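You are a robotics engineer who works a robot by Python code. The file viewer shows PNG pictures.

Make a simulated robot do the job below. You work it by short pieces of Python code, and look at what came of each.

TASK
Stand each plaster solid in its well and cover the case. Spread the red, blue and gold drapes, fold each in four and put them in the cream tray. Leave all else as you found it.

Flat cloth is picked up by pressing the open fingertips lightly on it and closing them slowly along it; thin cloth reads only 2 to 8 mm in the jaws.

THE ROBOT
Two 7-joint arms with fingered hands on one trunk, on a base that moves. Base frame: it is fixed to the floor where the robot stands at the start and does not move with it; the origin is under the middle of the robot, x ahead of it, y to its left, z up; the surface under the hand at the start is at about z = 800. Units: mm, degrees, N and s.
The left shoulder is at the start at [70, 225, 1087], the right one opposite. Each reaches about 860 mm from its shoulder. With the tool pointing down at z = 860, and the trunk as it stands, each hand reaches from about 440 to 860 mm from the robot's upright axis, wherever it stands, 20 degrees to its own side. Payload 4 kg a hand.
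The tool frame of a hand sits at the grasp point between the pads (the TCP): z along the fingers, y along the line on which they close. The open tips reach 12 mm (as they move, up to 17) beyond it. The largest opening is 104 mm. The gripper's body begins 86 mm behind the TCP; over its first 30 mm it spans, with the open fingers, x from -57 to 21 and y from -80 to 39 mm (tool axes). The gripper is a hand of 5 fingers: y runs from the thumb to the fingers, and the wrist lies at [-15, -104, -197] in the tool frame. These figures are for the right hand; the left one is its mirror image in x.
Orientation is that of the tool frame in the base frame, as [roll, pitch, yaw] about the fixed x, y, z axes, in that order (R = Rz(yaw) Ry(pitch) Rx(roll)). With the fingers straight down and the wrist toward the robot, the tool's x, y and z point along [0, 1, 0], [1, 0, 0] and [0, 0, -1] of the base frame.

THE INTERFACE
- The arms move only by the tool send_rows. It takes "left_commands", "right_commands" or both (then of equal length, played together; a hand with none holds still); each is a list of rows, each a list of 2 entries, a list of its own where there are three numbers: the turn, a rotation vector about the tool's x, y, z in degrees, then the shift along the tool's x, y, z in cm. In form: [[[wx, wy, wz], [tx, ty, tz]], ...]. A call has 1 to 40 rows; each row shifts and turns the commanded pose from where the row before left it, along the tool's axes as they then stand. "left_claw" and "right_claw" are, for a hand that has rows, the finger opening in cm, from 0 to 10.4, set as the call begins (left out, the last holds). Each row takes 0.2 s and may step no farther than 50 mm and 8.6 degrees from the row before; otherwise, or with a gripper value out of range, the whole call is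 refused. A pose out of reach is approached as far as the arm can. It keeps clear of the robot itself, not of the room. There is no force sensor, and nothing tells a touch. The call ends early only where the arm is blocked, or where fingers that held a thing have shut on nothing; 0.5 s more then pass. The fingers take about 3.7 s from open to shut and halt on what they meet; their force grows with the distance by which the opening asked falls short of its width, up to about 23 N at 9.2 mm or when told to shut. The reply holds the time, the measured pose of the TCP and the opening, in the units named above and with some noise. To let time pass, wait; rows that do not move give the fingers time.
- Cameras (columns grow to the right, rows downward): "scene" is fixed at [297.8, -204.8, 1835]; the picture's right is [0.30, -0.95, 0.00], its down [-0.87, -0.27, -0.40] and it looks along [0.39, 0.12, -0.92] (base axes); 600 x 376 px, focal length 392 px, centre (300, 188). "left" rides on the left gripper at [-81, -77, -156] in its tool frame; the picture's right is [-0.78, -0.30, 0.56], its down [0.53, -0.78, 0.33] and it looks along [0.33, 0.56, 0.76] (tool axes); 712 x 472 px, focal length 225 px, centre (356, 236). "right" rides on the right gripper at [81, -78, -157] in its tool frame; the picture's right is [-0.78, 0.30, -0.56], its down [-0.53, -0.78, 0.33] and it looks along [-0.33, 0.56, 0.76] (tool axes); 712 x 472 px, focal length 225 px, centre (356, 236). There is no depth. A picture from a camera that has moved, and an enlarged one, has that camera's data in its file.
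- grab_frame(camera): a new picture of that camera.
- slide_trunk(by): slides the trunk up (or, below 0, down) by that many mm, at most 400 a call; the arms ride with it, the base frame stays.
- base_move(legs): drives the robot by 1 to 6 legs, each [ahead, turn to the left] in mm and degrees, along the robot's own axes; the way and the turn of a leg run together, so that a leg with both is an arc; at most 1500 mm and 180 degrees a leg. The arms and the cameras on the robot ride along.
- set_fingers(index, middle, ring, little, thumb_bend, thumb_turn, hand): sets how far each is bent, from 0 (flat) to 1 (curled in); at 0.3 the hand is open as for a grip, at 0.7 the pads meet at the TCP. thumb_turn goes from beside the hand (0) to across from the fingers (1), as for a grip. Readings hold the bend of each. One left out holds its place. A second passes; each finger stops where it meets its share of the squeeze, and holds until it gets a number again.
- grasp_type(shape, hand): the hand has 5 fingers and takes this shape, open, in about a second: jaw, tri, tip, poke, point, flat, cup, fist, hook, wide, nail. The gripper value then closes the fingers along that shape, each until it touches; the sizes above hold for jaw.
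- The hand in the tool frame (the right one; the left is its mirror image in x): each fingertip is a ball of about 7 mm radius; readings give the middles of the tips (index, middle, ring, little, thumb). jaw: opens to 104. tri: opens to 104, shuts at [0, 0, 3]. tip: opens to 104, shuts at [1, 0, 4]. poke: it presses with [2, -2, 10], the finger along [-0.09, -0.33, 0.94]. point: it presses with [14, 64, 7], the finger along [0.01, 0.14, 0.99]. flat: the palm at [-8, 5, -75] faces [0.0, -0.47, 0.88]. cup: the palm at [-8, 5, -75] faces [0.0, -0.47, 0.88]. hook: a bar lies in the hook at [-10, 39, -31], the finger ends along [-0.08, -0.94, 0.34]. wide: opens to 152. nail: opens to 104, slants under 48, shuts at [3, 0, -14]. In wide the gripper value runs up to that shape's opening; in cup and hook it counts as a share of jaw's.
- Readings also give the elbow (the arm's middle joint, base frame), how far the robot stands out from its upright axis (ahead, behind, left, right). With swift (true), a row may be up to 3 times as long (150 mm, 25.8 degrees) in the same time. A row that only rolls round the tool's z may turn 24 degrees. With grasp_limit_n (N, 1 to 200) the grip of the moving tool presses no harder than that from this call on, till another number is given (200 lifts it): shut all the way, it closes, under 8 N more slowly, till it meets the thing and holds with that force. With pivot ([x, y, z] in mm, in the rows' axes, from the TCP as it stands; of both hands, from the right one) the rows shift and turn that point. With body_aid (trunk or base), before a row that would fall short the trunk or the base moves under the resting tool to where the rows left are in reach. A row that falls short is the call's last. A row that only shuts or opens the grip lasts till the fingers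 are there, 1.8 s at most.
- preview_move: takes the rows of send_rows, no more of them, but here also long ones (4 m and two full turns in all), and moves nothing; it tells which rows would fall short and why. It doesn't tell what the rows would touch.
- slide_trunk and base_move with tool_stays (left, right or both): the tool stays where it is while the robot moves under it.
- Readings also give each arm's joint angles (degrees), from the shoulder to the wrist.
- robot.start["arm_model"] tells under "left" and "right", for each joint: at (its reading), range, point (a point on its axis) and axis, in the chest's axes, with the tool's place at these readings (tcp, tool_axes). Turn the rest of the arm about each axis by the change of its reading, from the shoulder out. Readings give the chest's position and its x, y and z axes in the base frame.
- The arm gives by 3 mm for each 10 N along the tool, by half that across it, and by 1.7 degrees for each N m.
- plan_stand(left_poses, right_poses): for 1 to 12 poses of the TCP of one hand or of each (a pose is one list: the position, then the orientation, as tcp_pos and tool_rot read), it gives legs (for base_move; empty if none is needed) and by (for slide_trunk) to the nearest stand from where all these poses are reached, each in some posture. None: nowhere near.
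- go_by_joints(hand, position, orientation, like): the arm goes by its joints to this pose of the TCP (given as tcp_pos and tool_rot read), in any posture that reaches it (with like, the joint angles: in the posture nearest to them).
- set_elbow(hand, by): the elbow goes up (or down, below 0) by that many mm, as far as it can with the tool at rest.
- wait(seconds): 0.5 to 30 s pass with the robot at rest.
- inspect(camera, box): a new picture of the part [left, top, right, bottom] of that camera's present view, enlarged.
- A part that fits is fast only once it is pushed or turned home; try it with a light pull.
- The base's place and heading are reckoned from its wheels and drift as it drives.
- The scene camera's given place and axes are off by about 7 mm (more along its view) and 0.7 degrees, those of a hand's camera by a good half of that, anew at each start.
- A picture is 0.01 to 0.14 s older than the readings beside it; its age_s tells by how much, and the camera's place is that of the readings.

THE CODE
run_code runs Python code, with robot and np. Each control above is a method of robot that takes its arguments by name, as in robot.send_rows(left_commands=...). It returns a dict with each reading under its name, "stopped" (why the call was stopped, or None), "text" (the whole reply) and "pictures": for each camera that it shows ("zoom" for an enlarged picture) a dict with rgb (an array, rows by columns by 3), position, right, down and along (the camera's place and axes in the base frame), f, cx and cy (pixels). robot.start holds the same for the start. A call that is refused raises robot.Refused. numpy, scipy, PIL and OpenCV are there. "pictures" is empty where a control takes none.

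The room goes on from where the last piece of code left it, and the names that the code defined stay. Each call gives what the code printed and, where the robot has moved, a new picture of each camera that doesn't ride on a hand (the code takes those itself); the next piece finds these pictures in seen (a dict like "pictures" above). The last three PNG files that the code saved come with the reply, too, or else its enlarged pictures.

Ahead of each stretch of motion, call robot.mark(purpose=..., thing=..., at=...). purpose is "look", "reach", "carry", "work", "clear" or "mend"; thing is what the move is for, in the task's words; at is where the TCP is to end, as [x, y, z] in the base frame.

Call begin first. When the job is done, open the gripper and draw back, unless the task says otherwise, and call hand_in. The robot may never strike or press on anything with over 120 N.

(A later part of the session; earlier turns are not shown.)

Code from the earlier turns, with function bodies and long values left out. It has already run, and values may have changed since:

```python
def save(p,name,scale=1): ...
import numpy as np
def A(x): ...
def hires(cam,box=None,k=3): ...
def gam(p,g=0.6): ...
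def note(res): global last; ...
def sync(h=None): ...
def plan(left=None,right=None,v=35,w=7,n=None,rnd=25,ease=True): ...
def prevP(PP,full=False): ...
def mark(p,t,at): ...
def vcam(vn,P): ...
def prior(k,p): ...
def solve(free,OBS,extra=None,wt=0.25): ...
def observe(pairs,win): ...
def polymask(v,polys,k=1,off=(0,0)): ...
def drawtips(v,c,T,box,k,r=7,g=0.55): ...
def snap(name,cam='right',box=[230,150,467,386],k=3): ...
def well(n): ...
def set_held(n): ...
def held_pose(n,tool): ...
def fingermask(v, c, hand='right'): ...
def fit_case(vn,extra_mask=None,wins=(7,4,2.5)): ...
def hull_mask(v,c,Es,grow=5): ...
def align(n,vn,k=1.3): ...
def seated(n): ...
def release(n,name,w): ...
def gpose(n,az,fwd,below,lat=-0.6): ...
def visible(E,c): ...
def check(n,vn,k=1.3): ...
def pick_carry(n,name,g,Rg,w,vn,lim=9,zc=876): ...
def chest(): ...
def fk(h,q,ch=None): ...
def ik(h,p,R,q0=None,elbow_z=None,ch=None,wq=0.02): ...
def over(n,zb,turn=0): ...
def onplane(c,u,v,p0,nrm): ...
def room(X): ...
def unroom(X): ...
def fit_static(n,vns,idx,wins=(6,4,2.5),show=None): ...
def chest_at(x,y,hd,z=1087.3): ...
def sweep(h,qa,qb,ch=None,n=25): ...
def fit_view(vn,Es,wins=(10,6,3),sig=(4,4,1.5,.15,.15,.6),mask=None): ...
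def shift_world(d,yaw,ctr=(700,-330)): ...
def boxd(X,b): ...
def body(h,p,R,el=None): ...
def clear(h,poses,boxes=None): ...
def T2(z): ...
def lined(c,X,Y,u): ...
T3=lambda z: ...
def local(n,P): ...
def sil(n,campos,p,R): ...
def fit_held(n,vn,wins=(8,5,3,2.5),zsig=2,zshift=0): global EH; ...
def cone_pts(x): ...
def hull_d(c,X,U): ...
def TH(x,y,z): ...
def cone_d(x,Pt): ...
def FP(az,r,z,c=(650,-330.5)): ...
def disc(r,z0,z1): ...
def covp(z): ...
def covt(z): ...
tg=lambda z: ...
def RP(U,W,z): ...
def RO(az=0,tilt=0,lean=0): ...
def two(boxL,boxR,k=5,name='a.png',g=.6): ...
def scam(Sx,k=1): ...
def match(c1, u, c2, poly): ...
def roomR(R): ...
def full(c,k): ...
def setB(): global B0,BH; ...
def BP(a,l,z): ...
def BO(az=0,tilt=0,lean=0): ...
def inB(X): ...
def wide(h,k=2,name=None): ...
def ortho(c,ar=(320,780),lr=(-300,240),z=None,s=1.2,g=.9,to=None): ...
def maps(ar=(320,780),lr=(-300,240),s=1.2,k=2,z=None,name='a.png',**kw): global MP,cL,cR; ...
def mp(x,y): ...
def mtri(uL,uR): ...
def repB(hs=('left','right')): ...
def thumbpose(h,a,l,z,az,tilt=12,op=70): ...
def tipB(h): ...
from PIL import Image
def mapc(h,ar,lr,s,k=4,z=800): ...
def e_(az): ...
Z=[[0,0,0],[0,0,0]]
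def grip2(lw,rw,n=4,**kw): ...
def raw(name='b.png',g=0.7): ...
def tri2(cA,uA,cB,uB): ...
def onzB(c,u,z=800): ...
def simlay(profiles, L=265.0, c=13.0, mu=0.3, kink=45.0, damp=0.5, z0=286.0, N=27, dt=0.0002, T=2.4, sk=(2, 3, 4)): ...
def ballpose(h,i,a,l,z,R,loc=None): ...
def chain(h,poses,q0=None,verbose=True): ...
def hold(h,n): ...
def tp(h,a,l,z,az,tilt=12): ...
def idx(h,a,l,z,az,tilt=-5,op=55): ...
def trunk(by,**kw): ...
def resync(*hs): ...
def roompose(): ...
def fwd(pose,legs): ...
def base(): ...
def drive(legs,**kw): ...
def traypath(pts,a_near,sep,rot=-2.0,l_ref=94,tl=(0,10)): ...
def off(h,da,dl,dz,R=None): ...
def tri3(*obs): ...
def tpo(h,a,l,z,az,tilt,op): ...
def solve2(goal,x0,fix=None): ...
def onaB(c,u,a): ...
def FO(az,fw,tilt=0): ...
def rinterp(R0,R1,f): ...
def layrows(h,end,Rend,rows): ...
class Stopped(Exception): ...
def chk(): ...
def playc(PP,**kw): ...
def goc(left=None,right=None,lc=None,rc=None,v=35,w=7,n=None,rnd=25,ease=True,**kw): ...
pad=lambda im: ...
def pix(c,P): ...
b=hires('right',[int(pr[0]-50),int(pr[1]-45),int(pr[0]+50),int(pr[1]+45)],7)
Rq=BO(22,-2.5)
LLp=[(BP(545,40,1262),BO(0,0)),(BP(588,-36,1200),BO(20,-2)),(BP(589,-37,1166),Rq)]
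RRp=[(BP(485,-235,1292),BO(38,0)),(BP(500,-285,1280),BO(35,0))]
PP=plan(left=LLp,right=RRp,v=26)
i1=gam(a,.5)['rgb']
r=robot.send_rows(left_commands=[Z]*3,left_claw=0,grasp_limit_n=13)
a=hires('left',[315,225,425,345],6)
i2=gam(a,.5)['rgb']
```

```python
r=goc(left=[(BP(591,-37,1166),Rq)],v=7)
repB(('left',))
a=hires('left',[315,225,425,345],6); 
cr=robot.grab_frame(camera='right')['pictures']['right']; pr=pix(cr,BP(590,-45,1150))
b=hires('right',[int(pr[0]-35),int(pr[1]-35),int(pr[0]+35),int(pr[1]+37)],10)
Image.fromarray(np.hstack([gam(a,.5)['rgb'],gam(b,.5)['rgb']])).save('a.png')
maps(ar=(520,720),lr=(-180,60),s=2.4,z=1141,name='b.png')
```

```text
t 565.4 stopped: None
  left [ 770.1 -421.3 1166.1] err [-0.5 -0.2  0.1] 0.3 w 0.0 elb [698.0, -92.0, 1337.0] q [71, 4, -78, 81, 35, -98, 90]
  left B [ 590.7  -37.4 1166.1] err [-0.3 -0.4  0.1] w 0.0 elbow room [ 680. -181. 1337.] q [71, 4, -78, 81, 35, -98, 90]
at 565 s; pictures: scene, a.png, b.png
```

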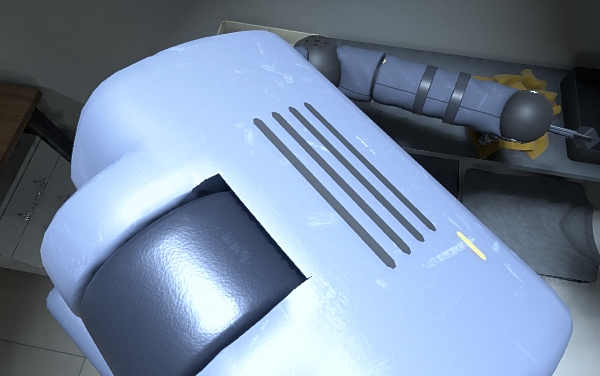

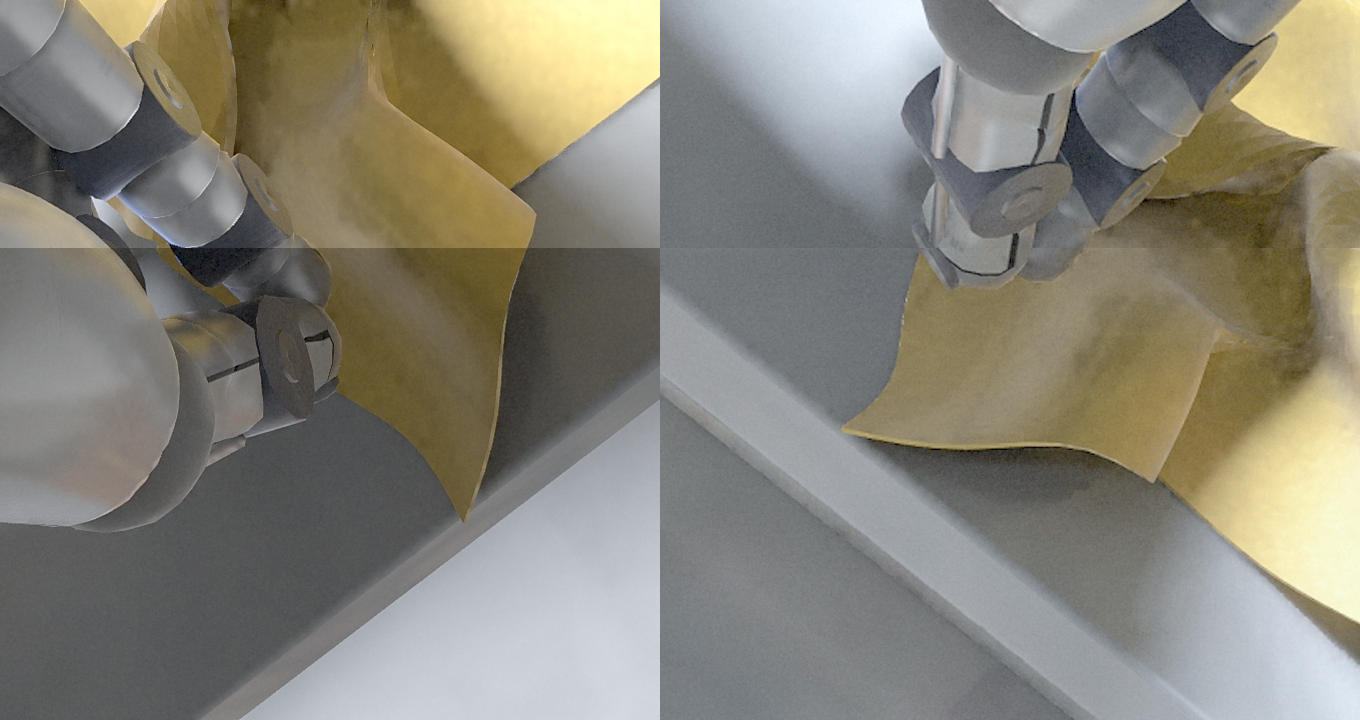

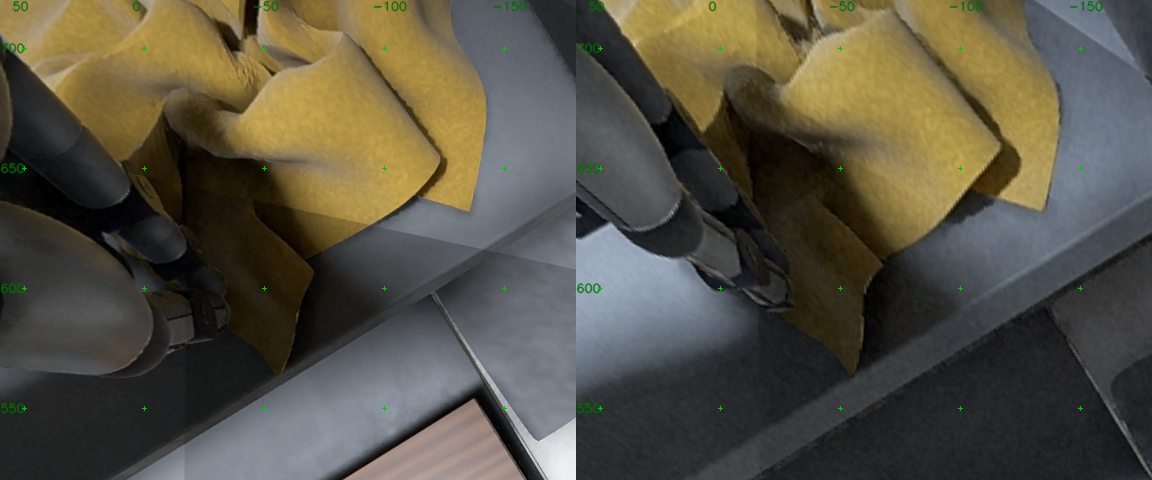

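```python
mark('mend','gold drape: left front corner',BP(593,-42,1152))
Rq=BO(24,-2)
r=goc(left=[(BP(593.5,-42.5,1168),Rq)],n=4,lc=33)
sync('left')
r=goc(left=[(BP(593.5,-42.5,1151.3),Rq)],v=7)
repB(('left',)); print(tipB('left'))
a=hires('left',[315,225,425,345],6); i1=gam(a,.5)['rgb']
b=hires('right',[int(pr[0]-35),int(pr[1]-35),int(pr[0]+35),int(pr[1]+37)],10)
Image.fromarray(np.hstack([i1,gam(b,.5)['rgb']])).save('a.png')
```

```text
t 566.9 stopped: None
  left [ 770.  -427.4 1168. ] err [-0.5 -0.3  0. ] 0.2 w 34.4 elb [694.0, -102.0, 1339.0] q [72, 2, -78, 78, 34, -99, 92]
t 568.1 stopped: None
  left [ 770.7 -427.4 1153.4] err [ 0.2 -0.3  2.1] 0.2 w 34.4 elb [693.0, -101.0, 1335.0] q [71, 3, -79, 77, 34, -97, 92]
  left B [ 593.8  -42.7 1153.4] err [ 0.3 -0.2  2.1] w 34.4 elbow room [ 674. -189. 1335.] q [71, 3, -79, 77, 34, -97, 92]
[[ 615.1  -33.2 1148.6]
 [ 570.9  -52.7 1151.3]]
at 568 s; pictures: scene, a.png
```

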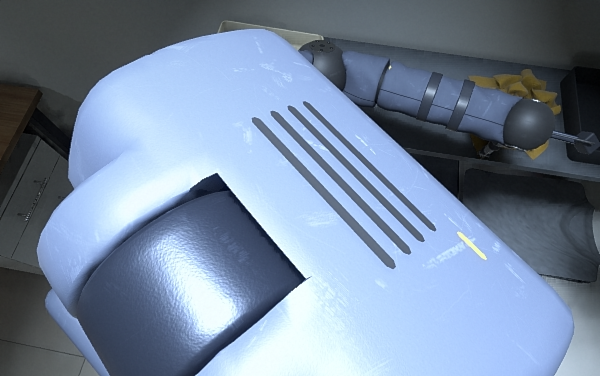

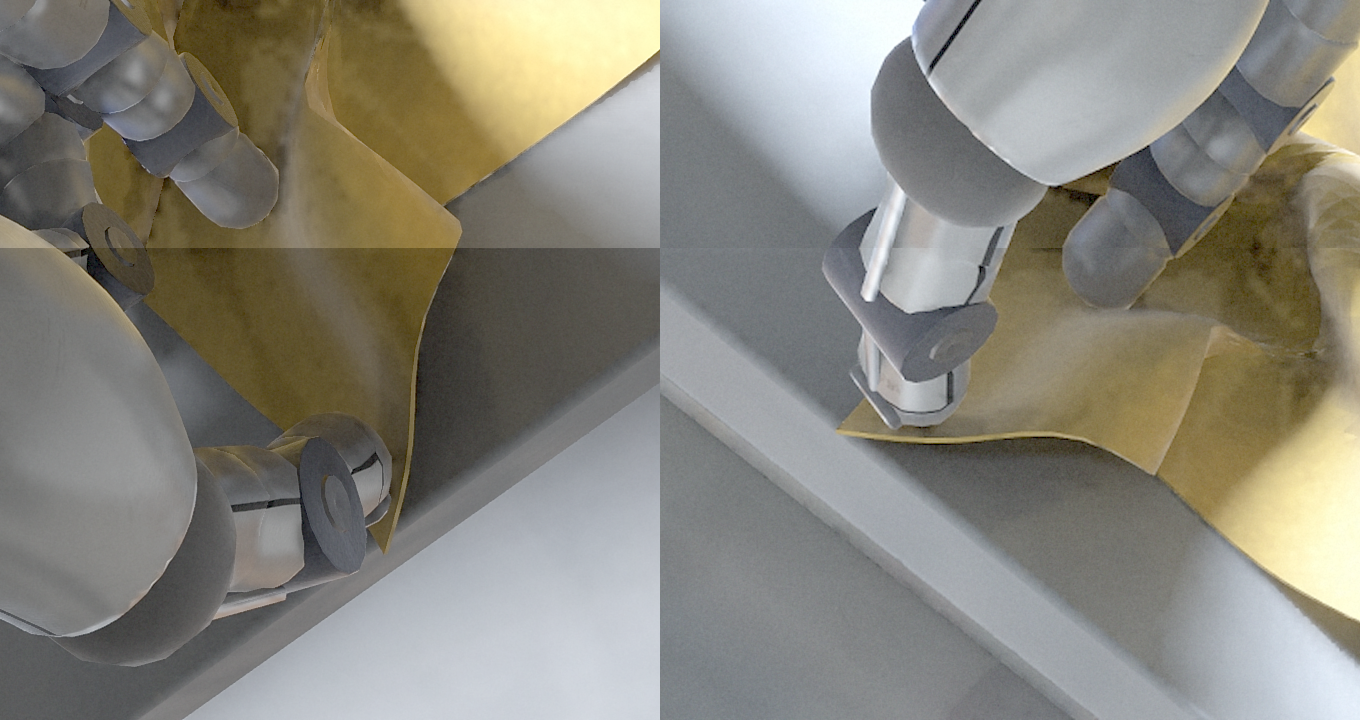

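```python
r=robot.send_rows(left_commands=[Z]*3,left_claw=0,grasp_limit_n=13); note(r); print(r['stopped'])
repB(('left',)); print(tipB('left'))
a=hires('left',[315,225,425,345],6); i1=gam(a,.5)['rgb']
b=hires('right',[int(pr[0]-35),int(pr[1]-35),int(pr[0]+35),int(pr[1]+37)],10)
Image.fromarray(np.hstack([i1,gam(b,.5)['rgb']])).save('a.png')
```

```text
None
  left B [ 593.5  -43.1 1152.5] err [ 0.  -0.6  1.2] w 0.0 elbow room [ 674. -189. 1335.] q [71, 3, -79, 77, 34, -97, 92]
[[ 596.   -44.9 1148.7]
 [ 588.7  -43.1 1148.7]]
at 571 s; pictures: scene, a.png
```

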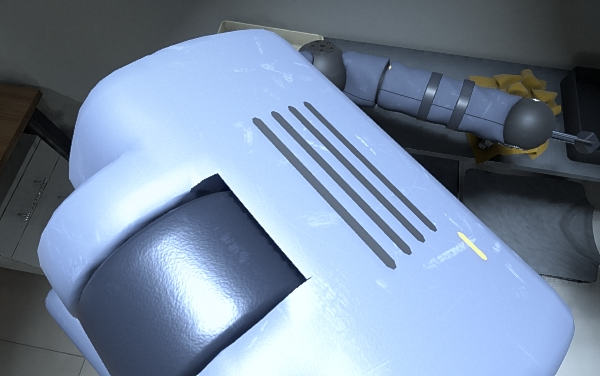

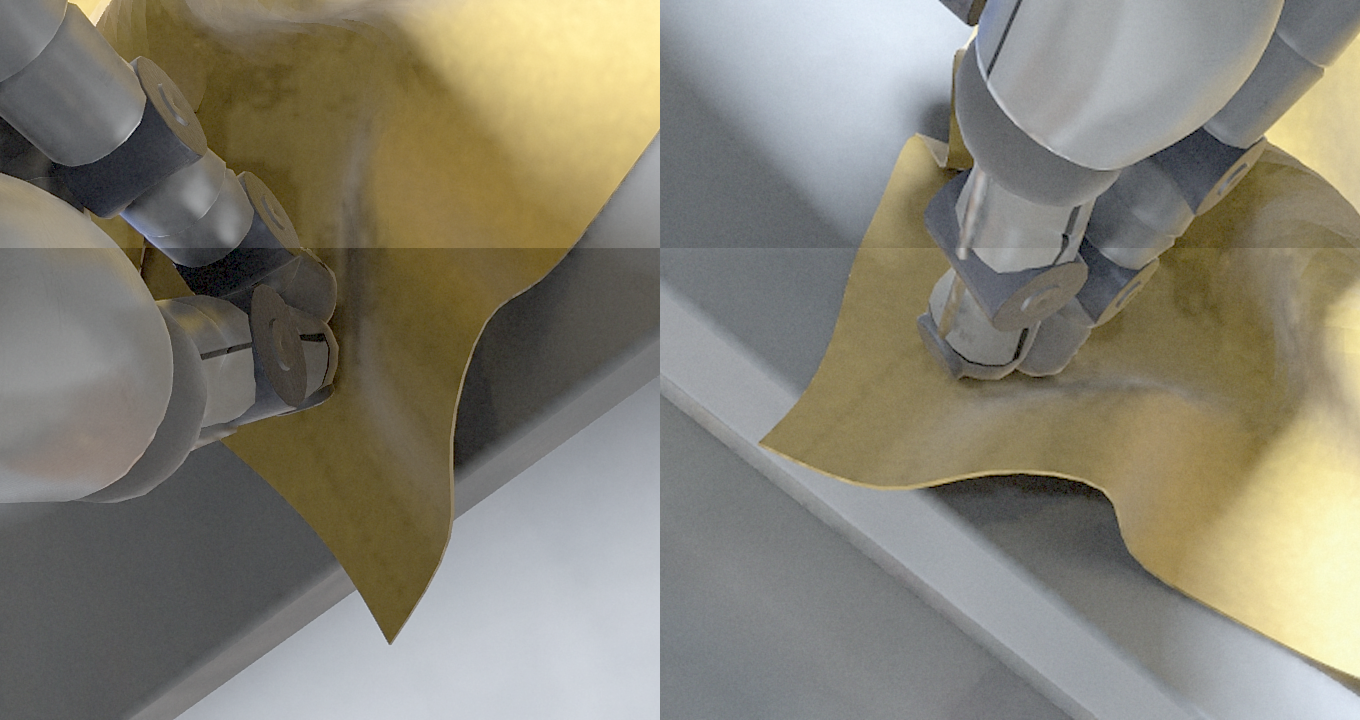

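```python
print('tip',tri3((a,(390,643)),(b,(99,443))))
print('edge L',onzB(a,(300,615),1138.8),onzB(a,(600,385),1138.8),'edge R',onzB(b,(20,290),1138.8),onzB(b,(500,685),1138.8))
for az,tl in [(24,45),(15,45),(24,35)]:
    print(az,tl); chain('left',[(BP(540,-66,1150),BO(az,tl)),(BP(556,-59,1146),BO(az,tl))])
```

```text
tip (array([ 551.8,  -50.3, 1132.7]), [3.4, 3.4])
edge L [ 556.1  -43.2 1138.8] [ 585.   -87.5 1138.8] edge R [ 548.2  -24.  1138.8] [ 592.9  -99.  1138.8]
24 45
   left [ 540.  -66. 1150.] err 0.0 [  53.   -6.  -93.   84.  -26. -115.   97.] elbow [ 332.  170. 1243.]
   left [ 556.  -59. 1146.] err 0.0 [  54.   -5.  -93.   82.  -26. -112.   98.] elbow [ 335.  176. 1245.]
15 45
   left [ 540.  -66. 1150.] err 0.0 [  69.   -4. -111.   91.   -5. -113.  113.] elbow [ 376.  184. 1316.]
   left [ 556.  -59. 1146.] err 0.0 [  69.   -3. -111.   90.   -5. -111.  113.] elbow [ 378.  191. 1318.]
24 35
   left [ 540.  -66. 1150.] err 0.0 [  58.   -5.  -92.   87.  -11. -115.  100.] elbow [ 350.  177. 1267.]
   left [ 556.  -59. 1146.] err 0.0 [  59.   -4.  -92.   85.  -11. -112.  100.] elbow [ 352.  183. 1268.]
at 571 s; pictures: none, as the robot has not moved
```

```python
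nE=np.array([0.845,0.535]); dE=448.
def Mpose(a,l,z,az,tl):
    R=BO(az,tl); return (BP(a,l,z)-R@A([0,0,3.6]),R)
for az,tl in [(5,42),(0,42),(8,40)]:
    print(az,tl); chain('left',[Mpose(528,-60,1160,az,tl),Mpose(528,-60,1143,az,tl),Mpose(554,-55,1143,az,tl)])
r=goc(left=[(BP(579,-47,1151.3),BO(22,-2))],v=7)
repB(('left',))
a=hires('left',[315,245,425,365],6); i1=gam(a,.5)['rgb']
b=hires('right',[int(pr[0]-45),int(pr[1]-35),int(pr[0]+25),int(pr[1]+37)],10)
Image.fromarray(np.hstack([i1,gam(b,.5)['rgb']])).save('a.png')
```

```text
5 42
   left [ 526.  -60. 1163.] err 0.0 [  71.    4. -109.  104.   -8. -107.  109.] elbow [ 382.  228. 1324.]
   left [ 526.  -60. 1146.] err 0.0 [  69.    3. -111.  102.   -9. -106.  110.] elbow [ 379.  226. 1315.]
   left [ 552.  -55. 1146.] err 0.0 [  70.    5. -110.   99.   -8. -102.  110.] elbow [ 381.  233. 1321.]
0 42
   left [ 526.  -60. 1163.] err 0.0 [  71.    7. -109.  106.  -11. -103.  107.] elbow [ 381.  247. 1324.]
   left [ 526.  -60. 1146.] err 0.0 [  69.    7. -111.  104.  -12. -102.  109.] elbow [ 378.  245. 1315.]
   left [ 552.  -55. 1146.] err 0.0 [  70.    8. -110.  101.  -11.  -97.  109.] elbow [ 380.  252. 1322.]
8 40
   left [ 526.  -60. 1163.] err 0.0 [  71.    2. -108.  102.   -4. -109.  109.] elbow [ 382.  220. 1324.]
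   left [ 526.  -60. 1146.] err 0.0 [  69.    2. -109.  100.   -6. -108.  110.] elbow [ 379.  218. 1316.]
   left [ 552.  -55. 1146.] err 0.0 [  70.    3. -108.   97.   -5. -104.  110.] elbow [ 381.  225. 1321.]
t 572.7 stopped: None
  left [ 755.4 -425.4 1152.4] err [-0.1 -0.3  1.1] 0.4 w 0.0 elb [694.0, -97.0, 1331.0] q [70, 3, -80, 81, 34, -98, 93]
  left B [ 579.   -47.3 1152.4] err [ 0.  -0.3  1.1] w 0.0 elbow room [ 676. -185. 1331.] q [70, 3, -80, 81, 34, -98, 93]
at 573 s; pictures: scene, a.png
```

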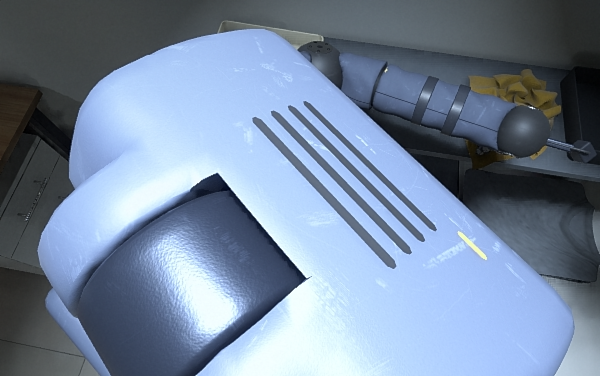

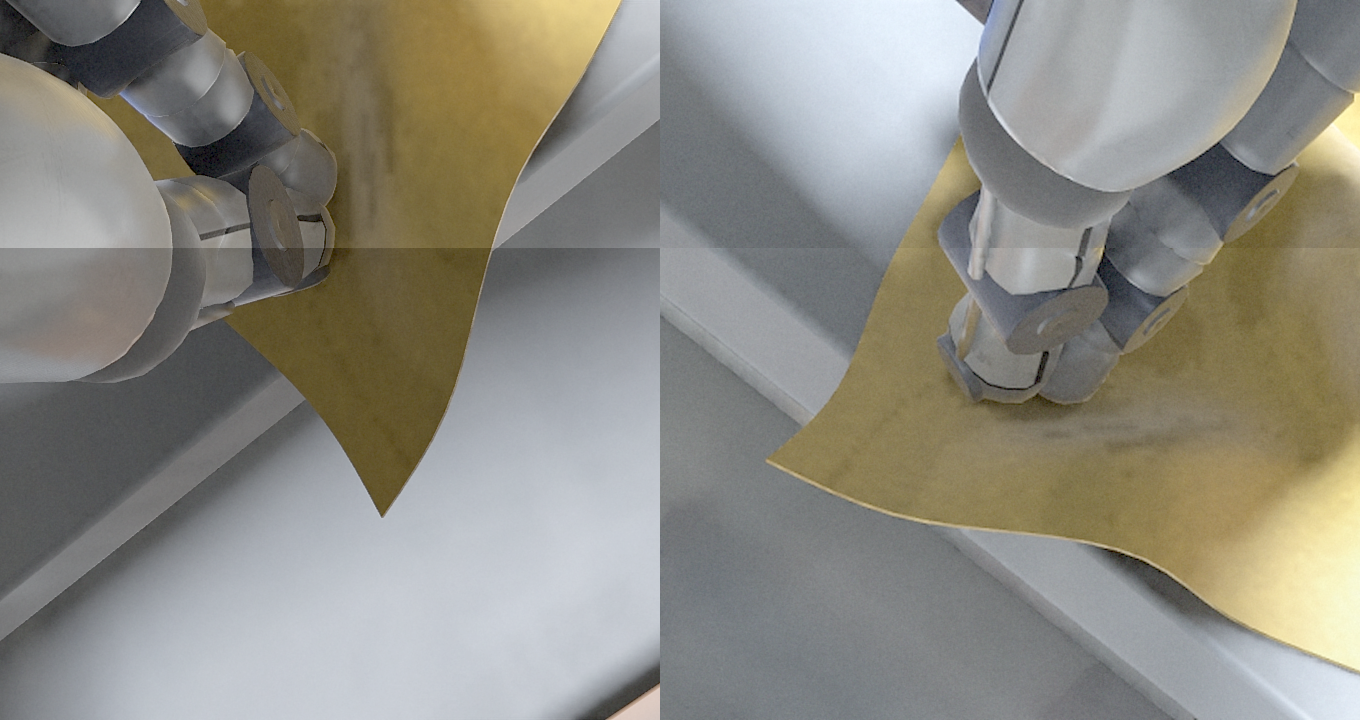

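```python
mark('reach','gold drape: left front corner',BP(552,-55,1146))
r=goc(left=[(BP(577,-47,1170),BO(20,2))],n=2)
PP=plan(left=[Mpose(545,-55,1178,12,24),Mpose(526,-60,1165,5,42),Mpose(526,-60,1144,5,42)],v=14,w=7); assert prevP(PP)
r=playc(PP,lc=40)
repB(('left',)); print(tipB('left'))
a=hires('left',[305,215,425,335],6); i1=gam(a,.5)['rgb']
b=hires('right',[int(pr[0]-65),int(pr[1]-40),int(pr[0]+15),int(pr[1]+40)],9)
Image.fromarray(np.hstack([i1,gam(b,.5)['rgb']])).save('a.png')
```

```text
t 573.7 stopped: None
  left [ 753.  -424.2 1169.5] err [-0.7  0.1 -0.5] 0.5 w 0.0 elb [697.0, -95.0, 1338.0] q [72, 4, -80, 85, 32, -100, 93]
preview 10 rows: every row is in reach
t 576.1 stopped: None
  left [ 699.1 -414.2 1147.1] err [-0.6 -0.3  0.4] 0.2 w 39.2 elb [689.0, -95.0, 1318.0] q [70, 3, -111, 102, -8, -107, 111]
  left B [ 523.2  -60.7 1147.1] err [-0.4 -0.5  0.4] w 39.2 elbow room [ 671. -182. 1318.] q [70, 3, -111, 102, -8, -107, 111]
[[ 545.5  -57.8 1163. ]
 [ 504.9  -62.1 1126. ]]
at 576 s; pictures: scene, a.png
```

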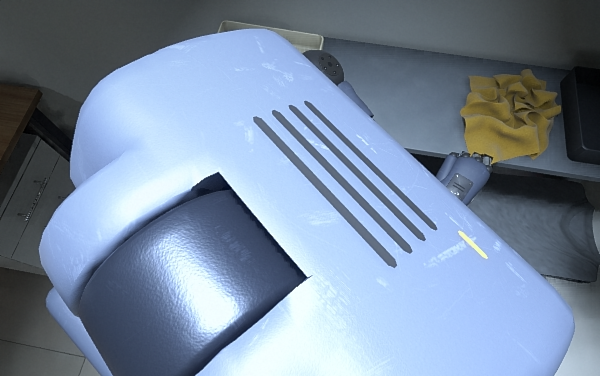

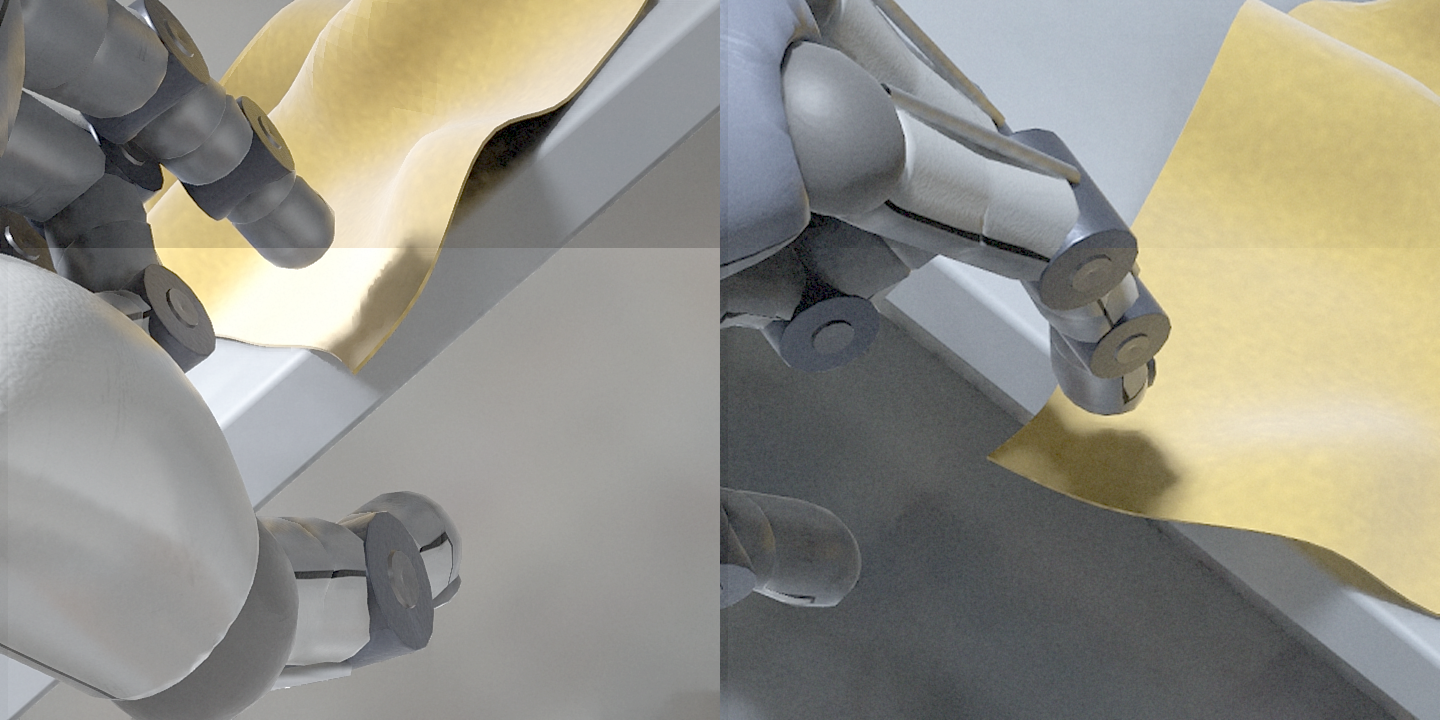

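```python
t,res=tri3((a,(355,372)),(b,(267,458))); print('tip',t,res,'x',t[:2]@nE-dE)
for u in [(240,400),(300,355),(600,95)]:
    p=onzB(a,u,1138.8); print(p,p[:2]@nE)
for u in [(190,283),(500,540)]:
    p=onzB(b,u,1138.8); print(p,p[:2]@nE)
print('left edge',onzB(a,(300,347),1140),onzB(b,(335,385),1140),'right edge',onzB(b,(430,515),1140))
```

```text
tip [ 531.2  -59.  1142.2] [3.6, 3.6] x -30.700999999999965
[ 548.9  -32.1 1138.8] 446.647
[ 553.2  -43.9 1138.8] 443.96750000000003
[ 589.9 -100.9 1138.8] 444.484
[ 534.5  -19.6 1138.8] 441.1665
[ 564.1  -70.9 1138.8] 438.733
left edge [ 553.2  -44.9 1140. ] [ 548.8  -40.4 1140. ] right edge [ 553.6  -65.8 1140. ]
at 576 s; pictures: none, as the robot has not moved
```

```python
r=goc(left=[Mpose(551,-55.5,1143.5,5,42)],v=9)
print(tipB('left'))
r=robot.send_rows(left_commands=[Z]*3,left_claw=0,grasp_limit_n=13); note(r); print(r['stopped'])
repB(('left',)); print(tipB('left'))
a=hires('left',[305,215,425,335],6); i1=gam(a,.5)['rgb']
b=hires('right',[int(pr[0]-65),int(pr[1]-40),int(pr[0]+15),int(pr[1]+40)],9)
Image.fromarray(np.hstack([i1,gam(b,.5)['rgb']])).save('a.png')
```

```text
t 577.8 stopped: None
  left [ 723.9 -420.7 1146. ] err [-0.3 -0.4 -0.2] 0.2 w 39.2 elb [693.0, -89.0, 1321.0] q [70, 4, -110, 99, -8, -103, 110]
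[[ 570.8  -53.3 1161.9]
 [ 530.1  -57.6 1124.9]]
None
  left B [ 548.1  -56.4 1146.1] err [-0.5 -0.7 -0.1] w 0.0 elbow room [ 676. -177. 1321.] q [70, 4, -110, 99, -8, -103, 110]
[[ 553.5  -58.7 1145.8]
 [ 545.9  -55.2 1139.6]]
at 581 s; pictures: scene, a.png
```

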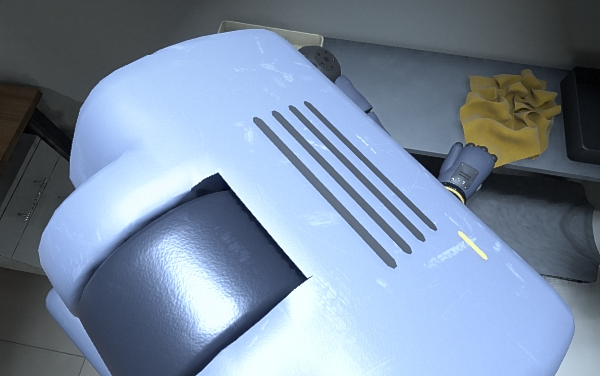

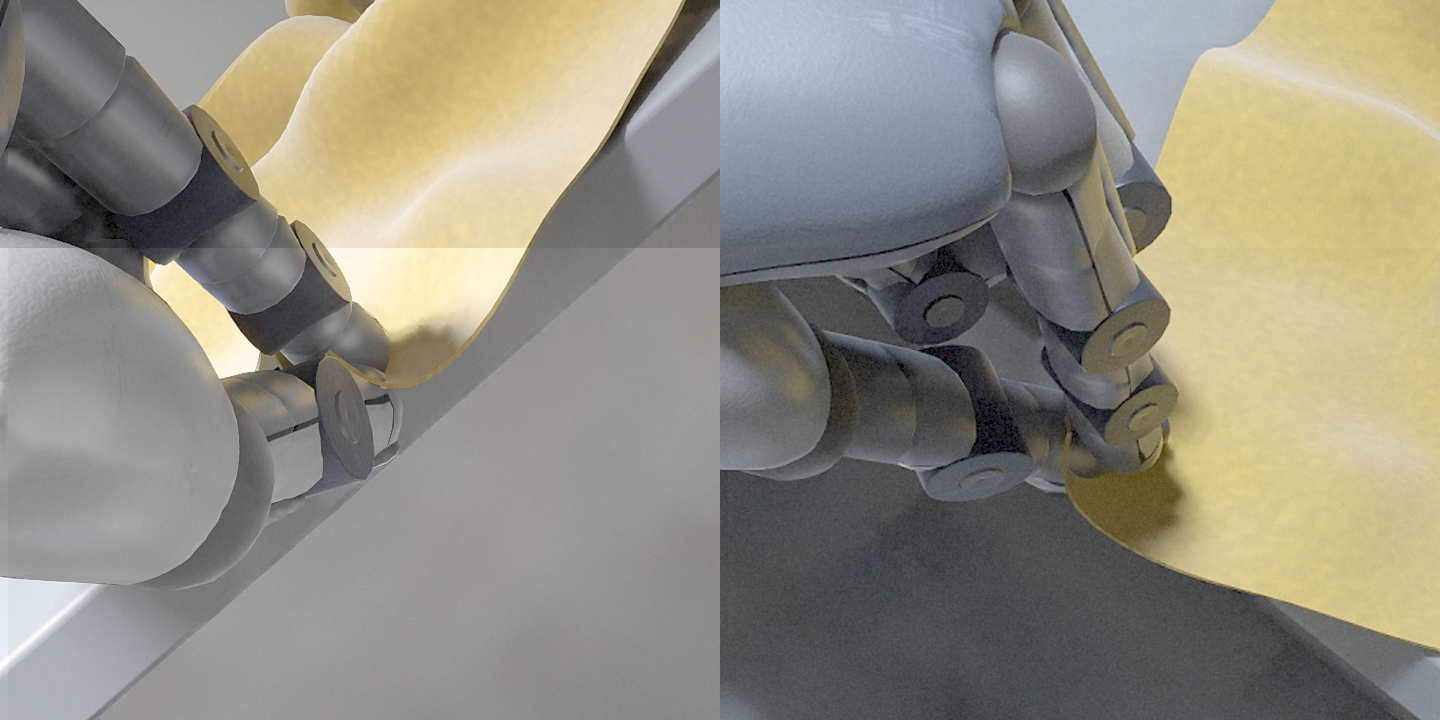

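```python
mark('work','gold drape: open its front edge',BP(535,30,1185))
r=goc(left=[(BP(545,-45,1165),BO(4,41)),(BP(535,30,1185),BO(-10,36))],v=14)
repB()
maps(ar=(500,780),lr=(-230,70),s=2.0,z=1141)
c=hires('scene',[420,40,600,190],6); save(gam(c,.5),'b.png')
```

```text
t 583.1 stopped: None
  left [ 747.6 -337.1 1184.2] err [-0.2 -0.3 -0.8] 0.2 w 0.0 elb [737.0, 43.0, 1389.0] q [82, 29, -114, 123, -6, -83, 108]
  left B [ 534.9   29.6 1184.2] err [-0.1 -0.4 -0.8] w 0.0 elbow room [ 736.  -52. 1389.] q [82, 29, -114, 123, -6, -83, 108]
  right B [ 499.5 -285.3 1279.3] err [-0.5 -0.3 -0.7] w 30.8 elbow room [  87. -714. 1492.] q [124, 73, -122, 115, 95, -50, 5]
at 583 s; pictures: scene, a.png, b.png
```

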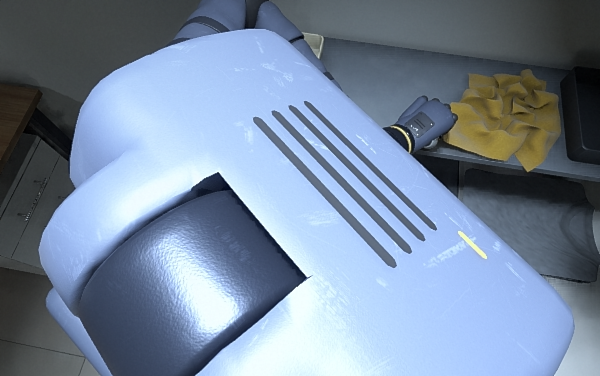

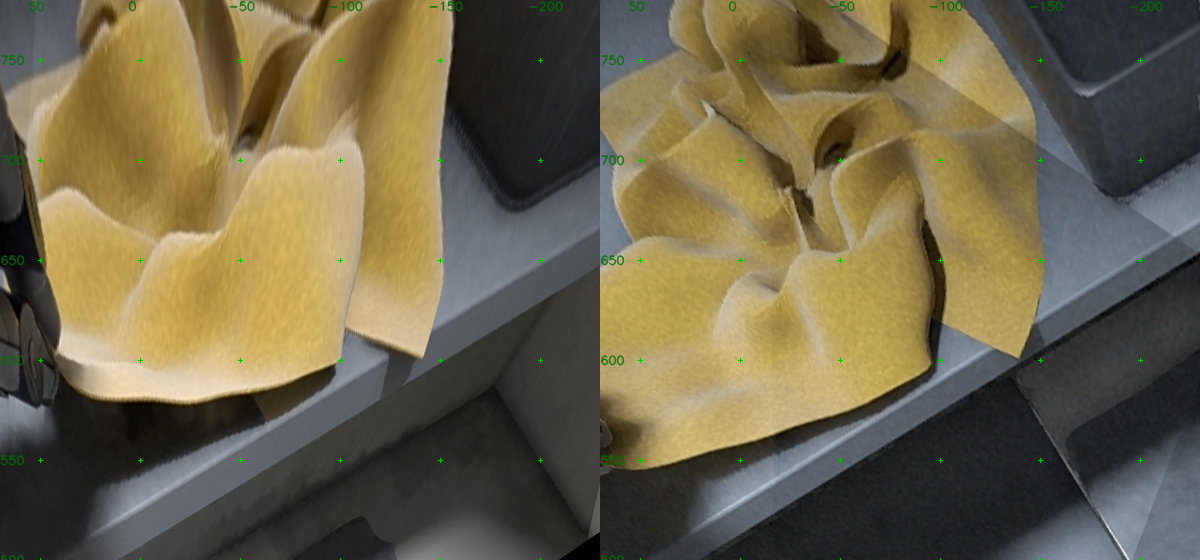

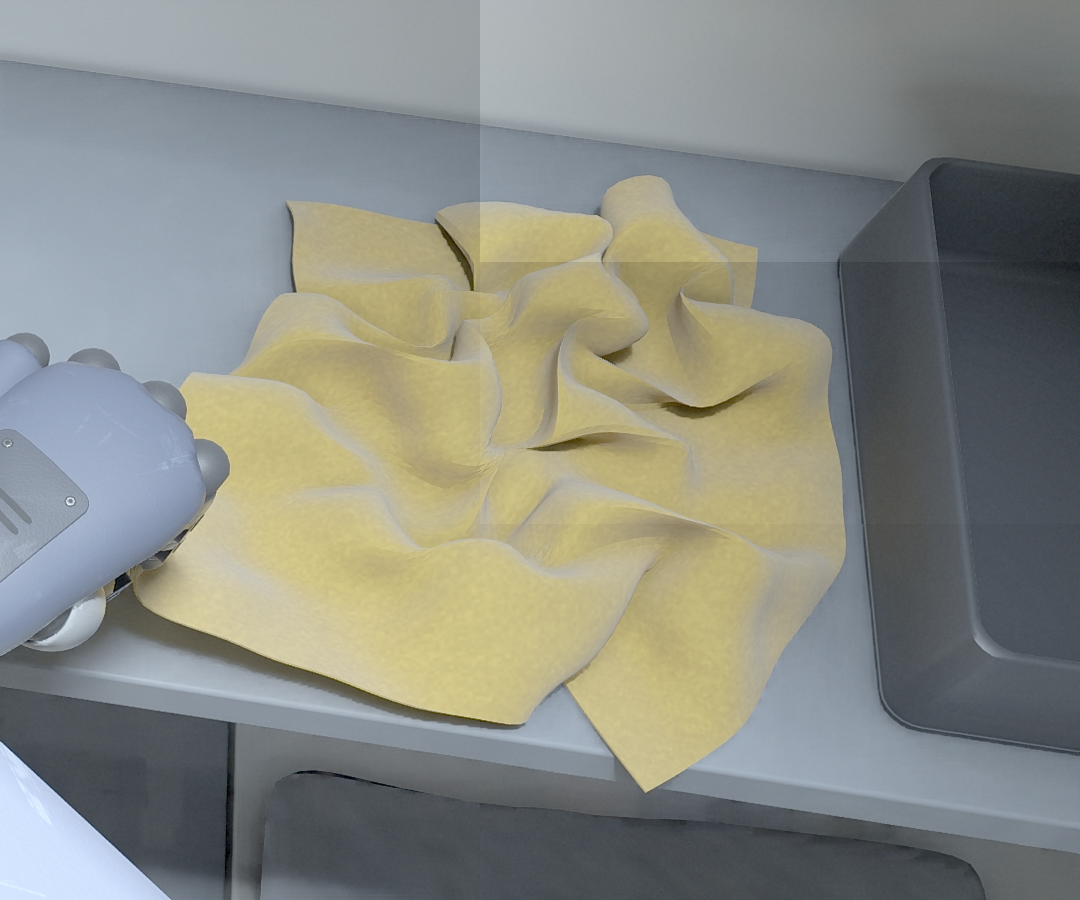

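```python
LLp=[(BP(526,52,1190),BO(-10,34))]
RRp=[(BP(535,-225,1225),BO(30,20)),Mpose(563,-154,1160,24,40),Mpose(565,-153,1146,24,42)]
chain('right',RRp+[Mpose(605,-135,1143,24,42)])
PP=plan(left=LLp,right=RRp,v=22,w=7); print(prevP(PP))
```

```text
right [ 535. -225. 1225.] err 0.0 [  97.   73. -111.  122.   47.  -26.   45.] elbow [ 186. -535. 1446.]
   right [ 561. -155. 1163.] err 0.0 [ 55.  61. -87. 118. -28. -36.  98.] elbow [ 218. -503. 1339.]
   right [ 563. -154. 1149.] err 0.0 [ 51.  60. -85. 116. -36. -35. 104.] elbow [ 216. -499. 1325.]
   right [ 603. -136. 1146.] err 0.0 [ 54.  53. -85. 108. -32. -33. 102.] elbow [ 246. -477. 1316.]
preview 12 rows: every row is in reach
True
at 583 s; pictures: scene
```

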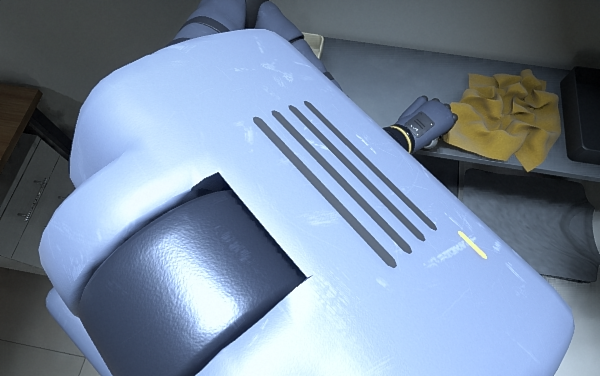

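```python
mark('reach','gold drape: right front corner',BP(600,-137,1146))
r=playc(PP,rc=40)
repB(); print(tipB('right'))
cl=robot.grab_frame(camera='left')['pictures']['left']; cr=robot.grab_frame(camera='right')['pictures']['right']
pl=pix(cl,BP(595,-135,1140)); pr=pix(cr,BP(595,-135,1140)); print(pl,pr)
a=hires('left',[int(pl[0]-50),int(pl[1]-50),int(pl[0]+50),int(pl[1]+50)],7); b=hires('right',[int(pr[0]-50),int(pr[1]-50),int(pr[0]+50),int(pr[1]+50)],7)
Image.fromarray(np.hstack([gam(a,.6)['rgb'],gam(b,.6)['rgb']])).save('a.png')
c=hires('scene',[420,40,600,190],6); save(gam(c,.5),'b.png')
```

```text
t 586.0 stopped: None
  left [ 748.3 -313.4 1189.5] err [-0.6 -0.4 -0.5] 0.2 w 0.0 elb [736.0, 70.0, 1396.0] q [83, 34, -113, 127, -5, -82, 106]
  right [ 695.6 -515.6 1147.7] err [-0.3 -0.2 -1. ] 0.3 w 39.6 elb [241.0, -686.0, 1334.0] q [55, 60, -90, 116, -38, -36, 107]
  left B [ 525.6   51.4 1189.5] err [-0.4 -0.6 -0.5] w 0.0 elbow room [ 739.  -25. 1396.] q [83, 34, -113, 127, -5, -82, 106]
  right B [ 562.6 -154.2 1147.7] err [-0.2 -0.3 -1. ] w 39.6 elbow room [ 151. -711. 1334.] q [55, 60, -90, 116, -38, -36, 107]
[[ 583.3 -145.  1162.4]
 [ 545.3 -162.  1126.2]]
[519.6 171.9] [340.1 261.7]
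at 586 s; pictures: scene, a.png, b.png
```

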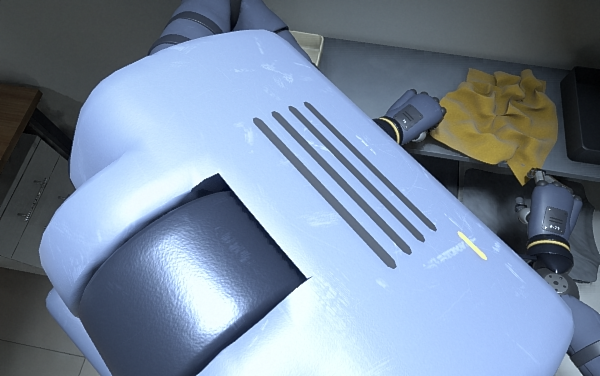

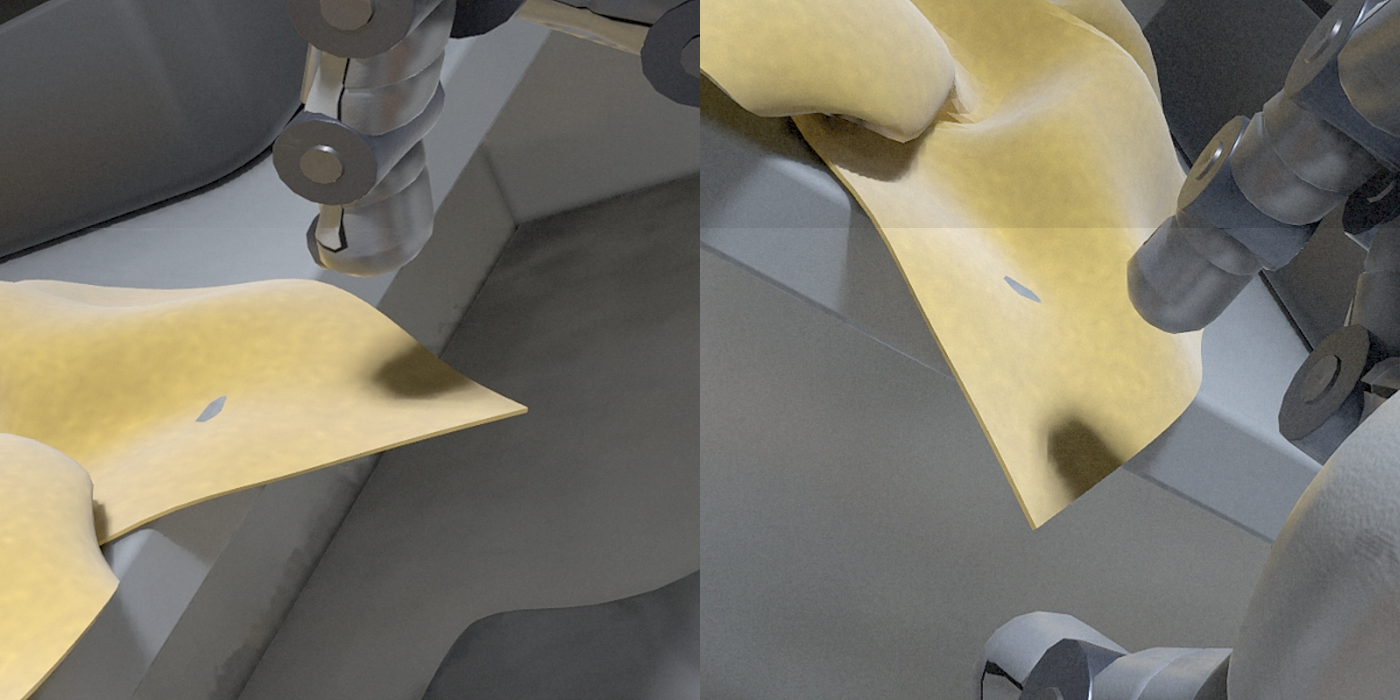

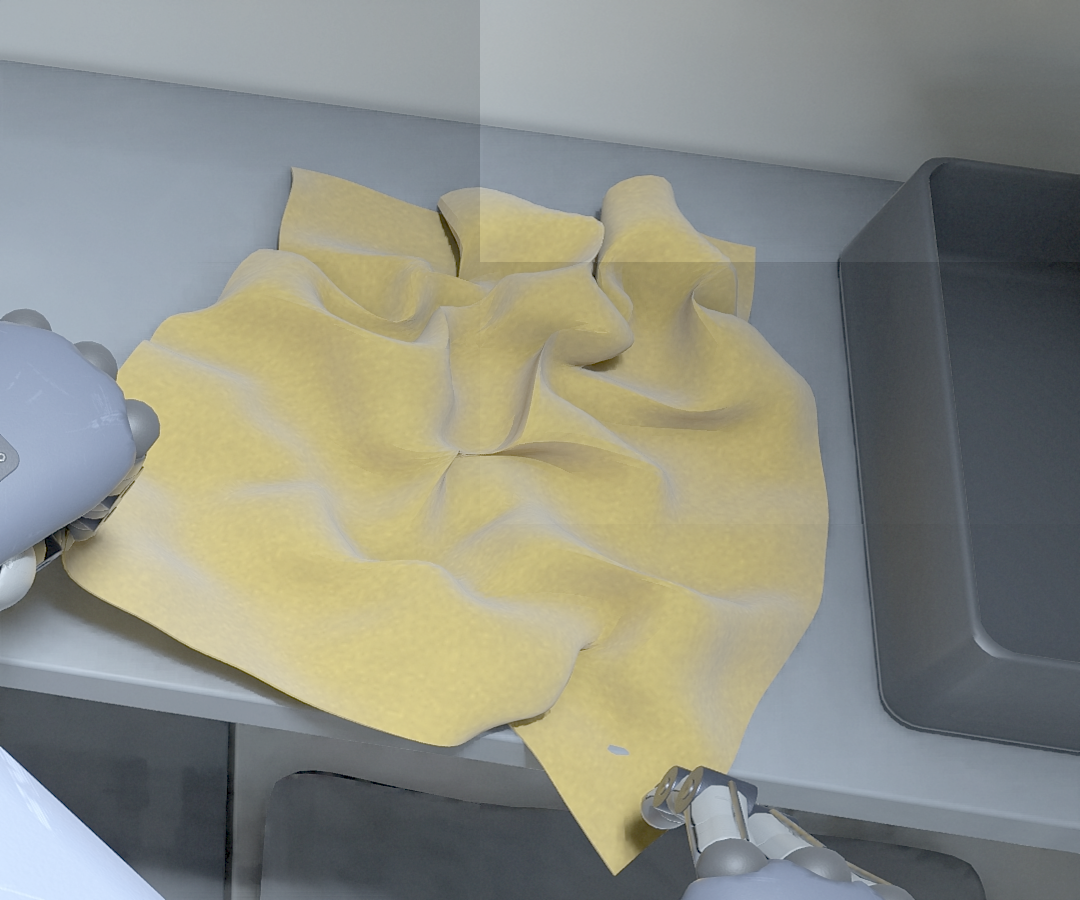

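```python
t,res=tri3((a,(527,410)),(b,(335,528))); print('tip',t,res,'x',t[:2]@nE-446)
print('edge spot',tri3((a,(211,410)),(b,(323,289))))
z=t[2]
print('left edge',onzB(a,(350,460),z+2),onzB(b,(270,400),z+2),'right edge',onzB(a,(440,358),z+2),onzB(b,(425,467),z+2))
```

```text
tip [ 587.7 -148.6 1120.8] [0.8, 0.8] x -28.894499999999937
edge spot (array([ 614.1, -123.7, 1137.8]), [1.2, 1.2])
left edge [ 599.8 -130.7 1122.8] [ 605.5 -129.1 1122.8] right edge [ 608.6 -153.9 1122.8] [ 626.5 -154.2 1122.8]
at 586 s; pictures: none, as the robot has not moved
```

```python
RRp=[tpo('right',560,-160,1109,24,42,55),tpo('right',593,-146,1108,24,42,55),tpo('right',593,-146,1130,24,42,55)]
PP=plan(right=RRp,v=11,rnd=4); assert prevP(PP)
r=playc(PP,rc=55)
repB(('right',)); print(tipB('right'))
a=hires('left',[int(pl[0]-50),int(pl[1]-50),int(pl[0]+50),int(pl[1]+50)],7); b=hires('right',[280,240,380,340],7)
Image.fromarray(np.hstack([gam(a,.6)['rgb'],gam(b,.6)['rgb']])).save('a.png')
```

```text
preview 10 rows: every row is in reach
t 589.1 stopped: None
  right [ 749.  -521.4 1154.5] err [-0.9 -0.2 -1.3] 0.2 w 53.9 elb [283.0, -680.0, 1331.0] q [60, 53, -90, 107, -32, -33, 105]
  right B [ 613.5 -137.1 1154.5] err [-0.7 -0.6 -1.3] w 53.9 elbow room [ 194. -711. 1331.] q [60, 53, -90, 107, -32, -33, 105]
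[[ 639.8 -125.8 1175.3]
 [ 592.  -146.6 1128.4]]
at 589 s; pictures: scene, a.png
```

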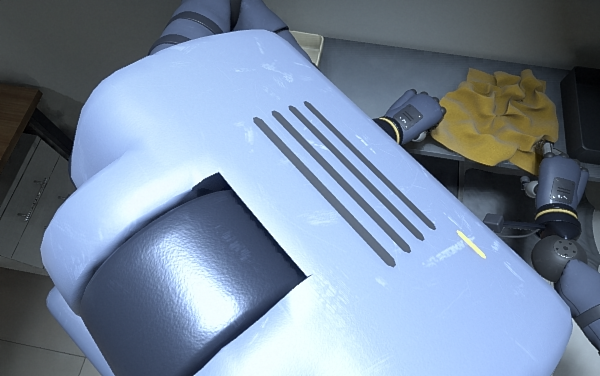

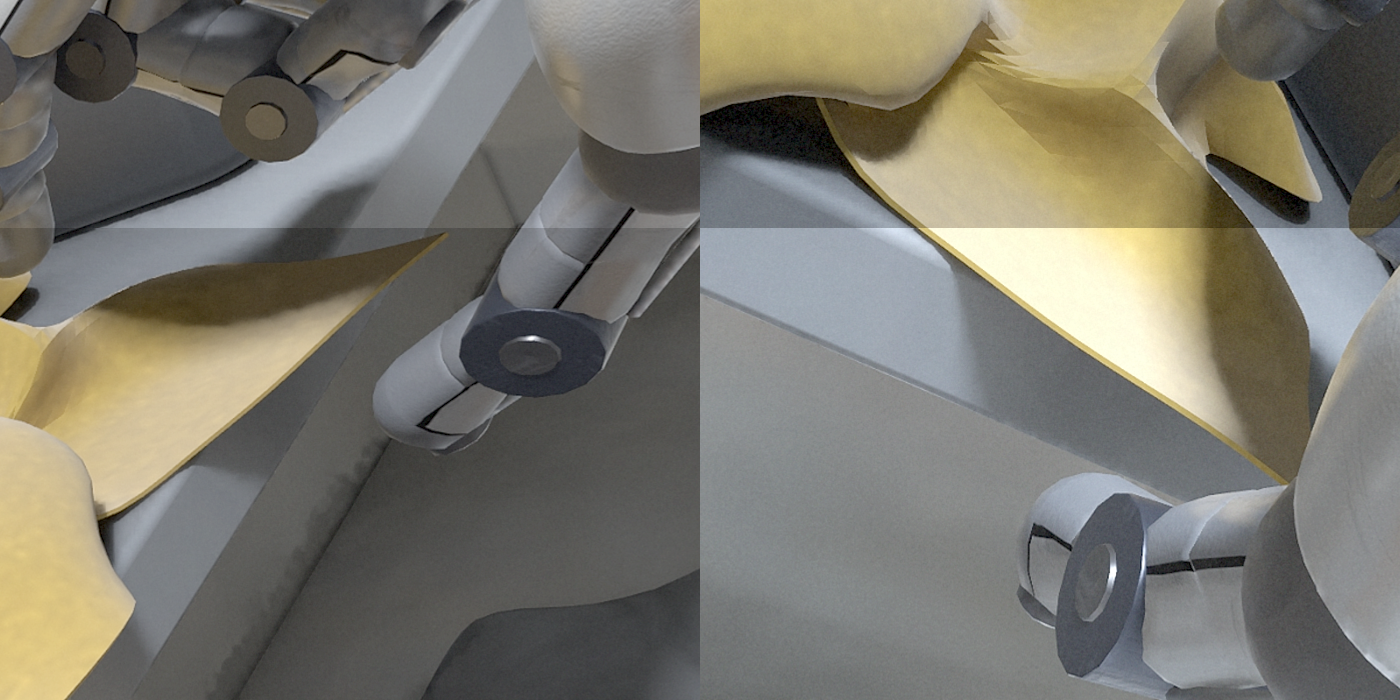

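```python
def rayd(c,u):
    d=np.array(c['along'])+np.array(c['right'])*(u[0]-c['cx'])/c['f']+np.array(c['down'])*(u[1]-c['cy'])/c['f']; return d/np.linalg.norm(d)
def rayplane(c1,u,c2,v1,v2):
    n=np.cross(rayd(c2,v1),rayd(c2,v2)); o=np.array(c1['position'],float); d=rayd(c1,u)
    t=(np.array(c2['position'],float)-o)@n/(d@n); return np.round(inB(o+t*d),1)
for u in [(446,234),(400,277),(350,322),(250,408)]:
    print(u,rayplane(a,u,b,(400,368),(585,483)))
c=hires('scene',[500,125,580,205],9); save(gam(c,.5),'a.png')
for z in (1140,1150,1160,1170): print(z,onzB(a,(446,234),z))
```

```text
(446, 234) [ 601.8 -157.3 1143.7]
(400, 277) [ 602.  -149.2 1142.4]
(350, 322) [ 603.4 -141.1 1140.4]
(250, 408) [ 609.4 -126.  1135.1]
1140 [ 608.6 -161.7 1140. ]
1150 [ 590.4 -149.8 1150. ]
1160 [ 572.1 -137.8 1160. ]
1170 [ 553.9 -125.9 1170. ]
at 589 s; pictures: a.png
```

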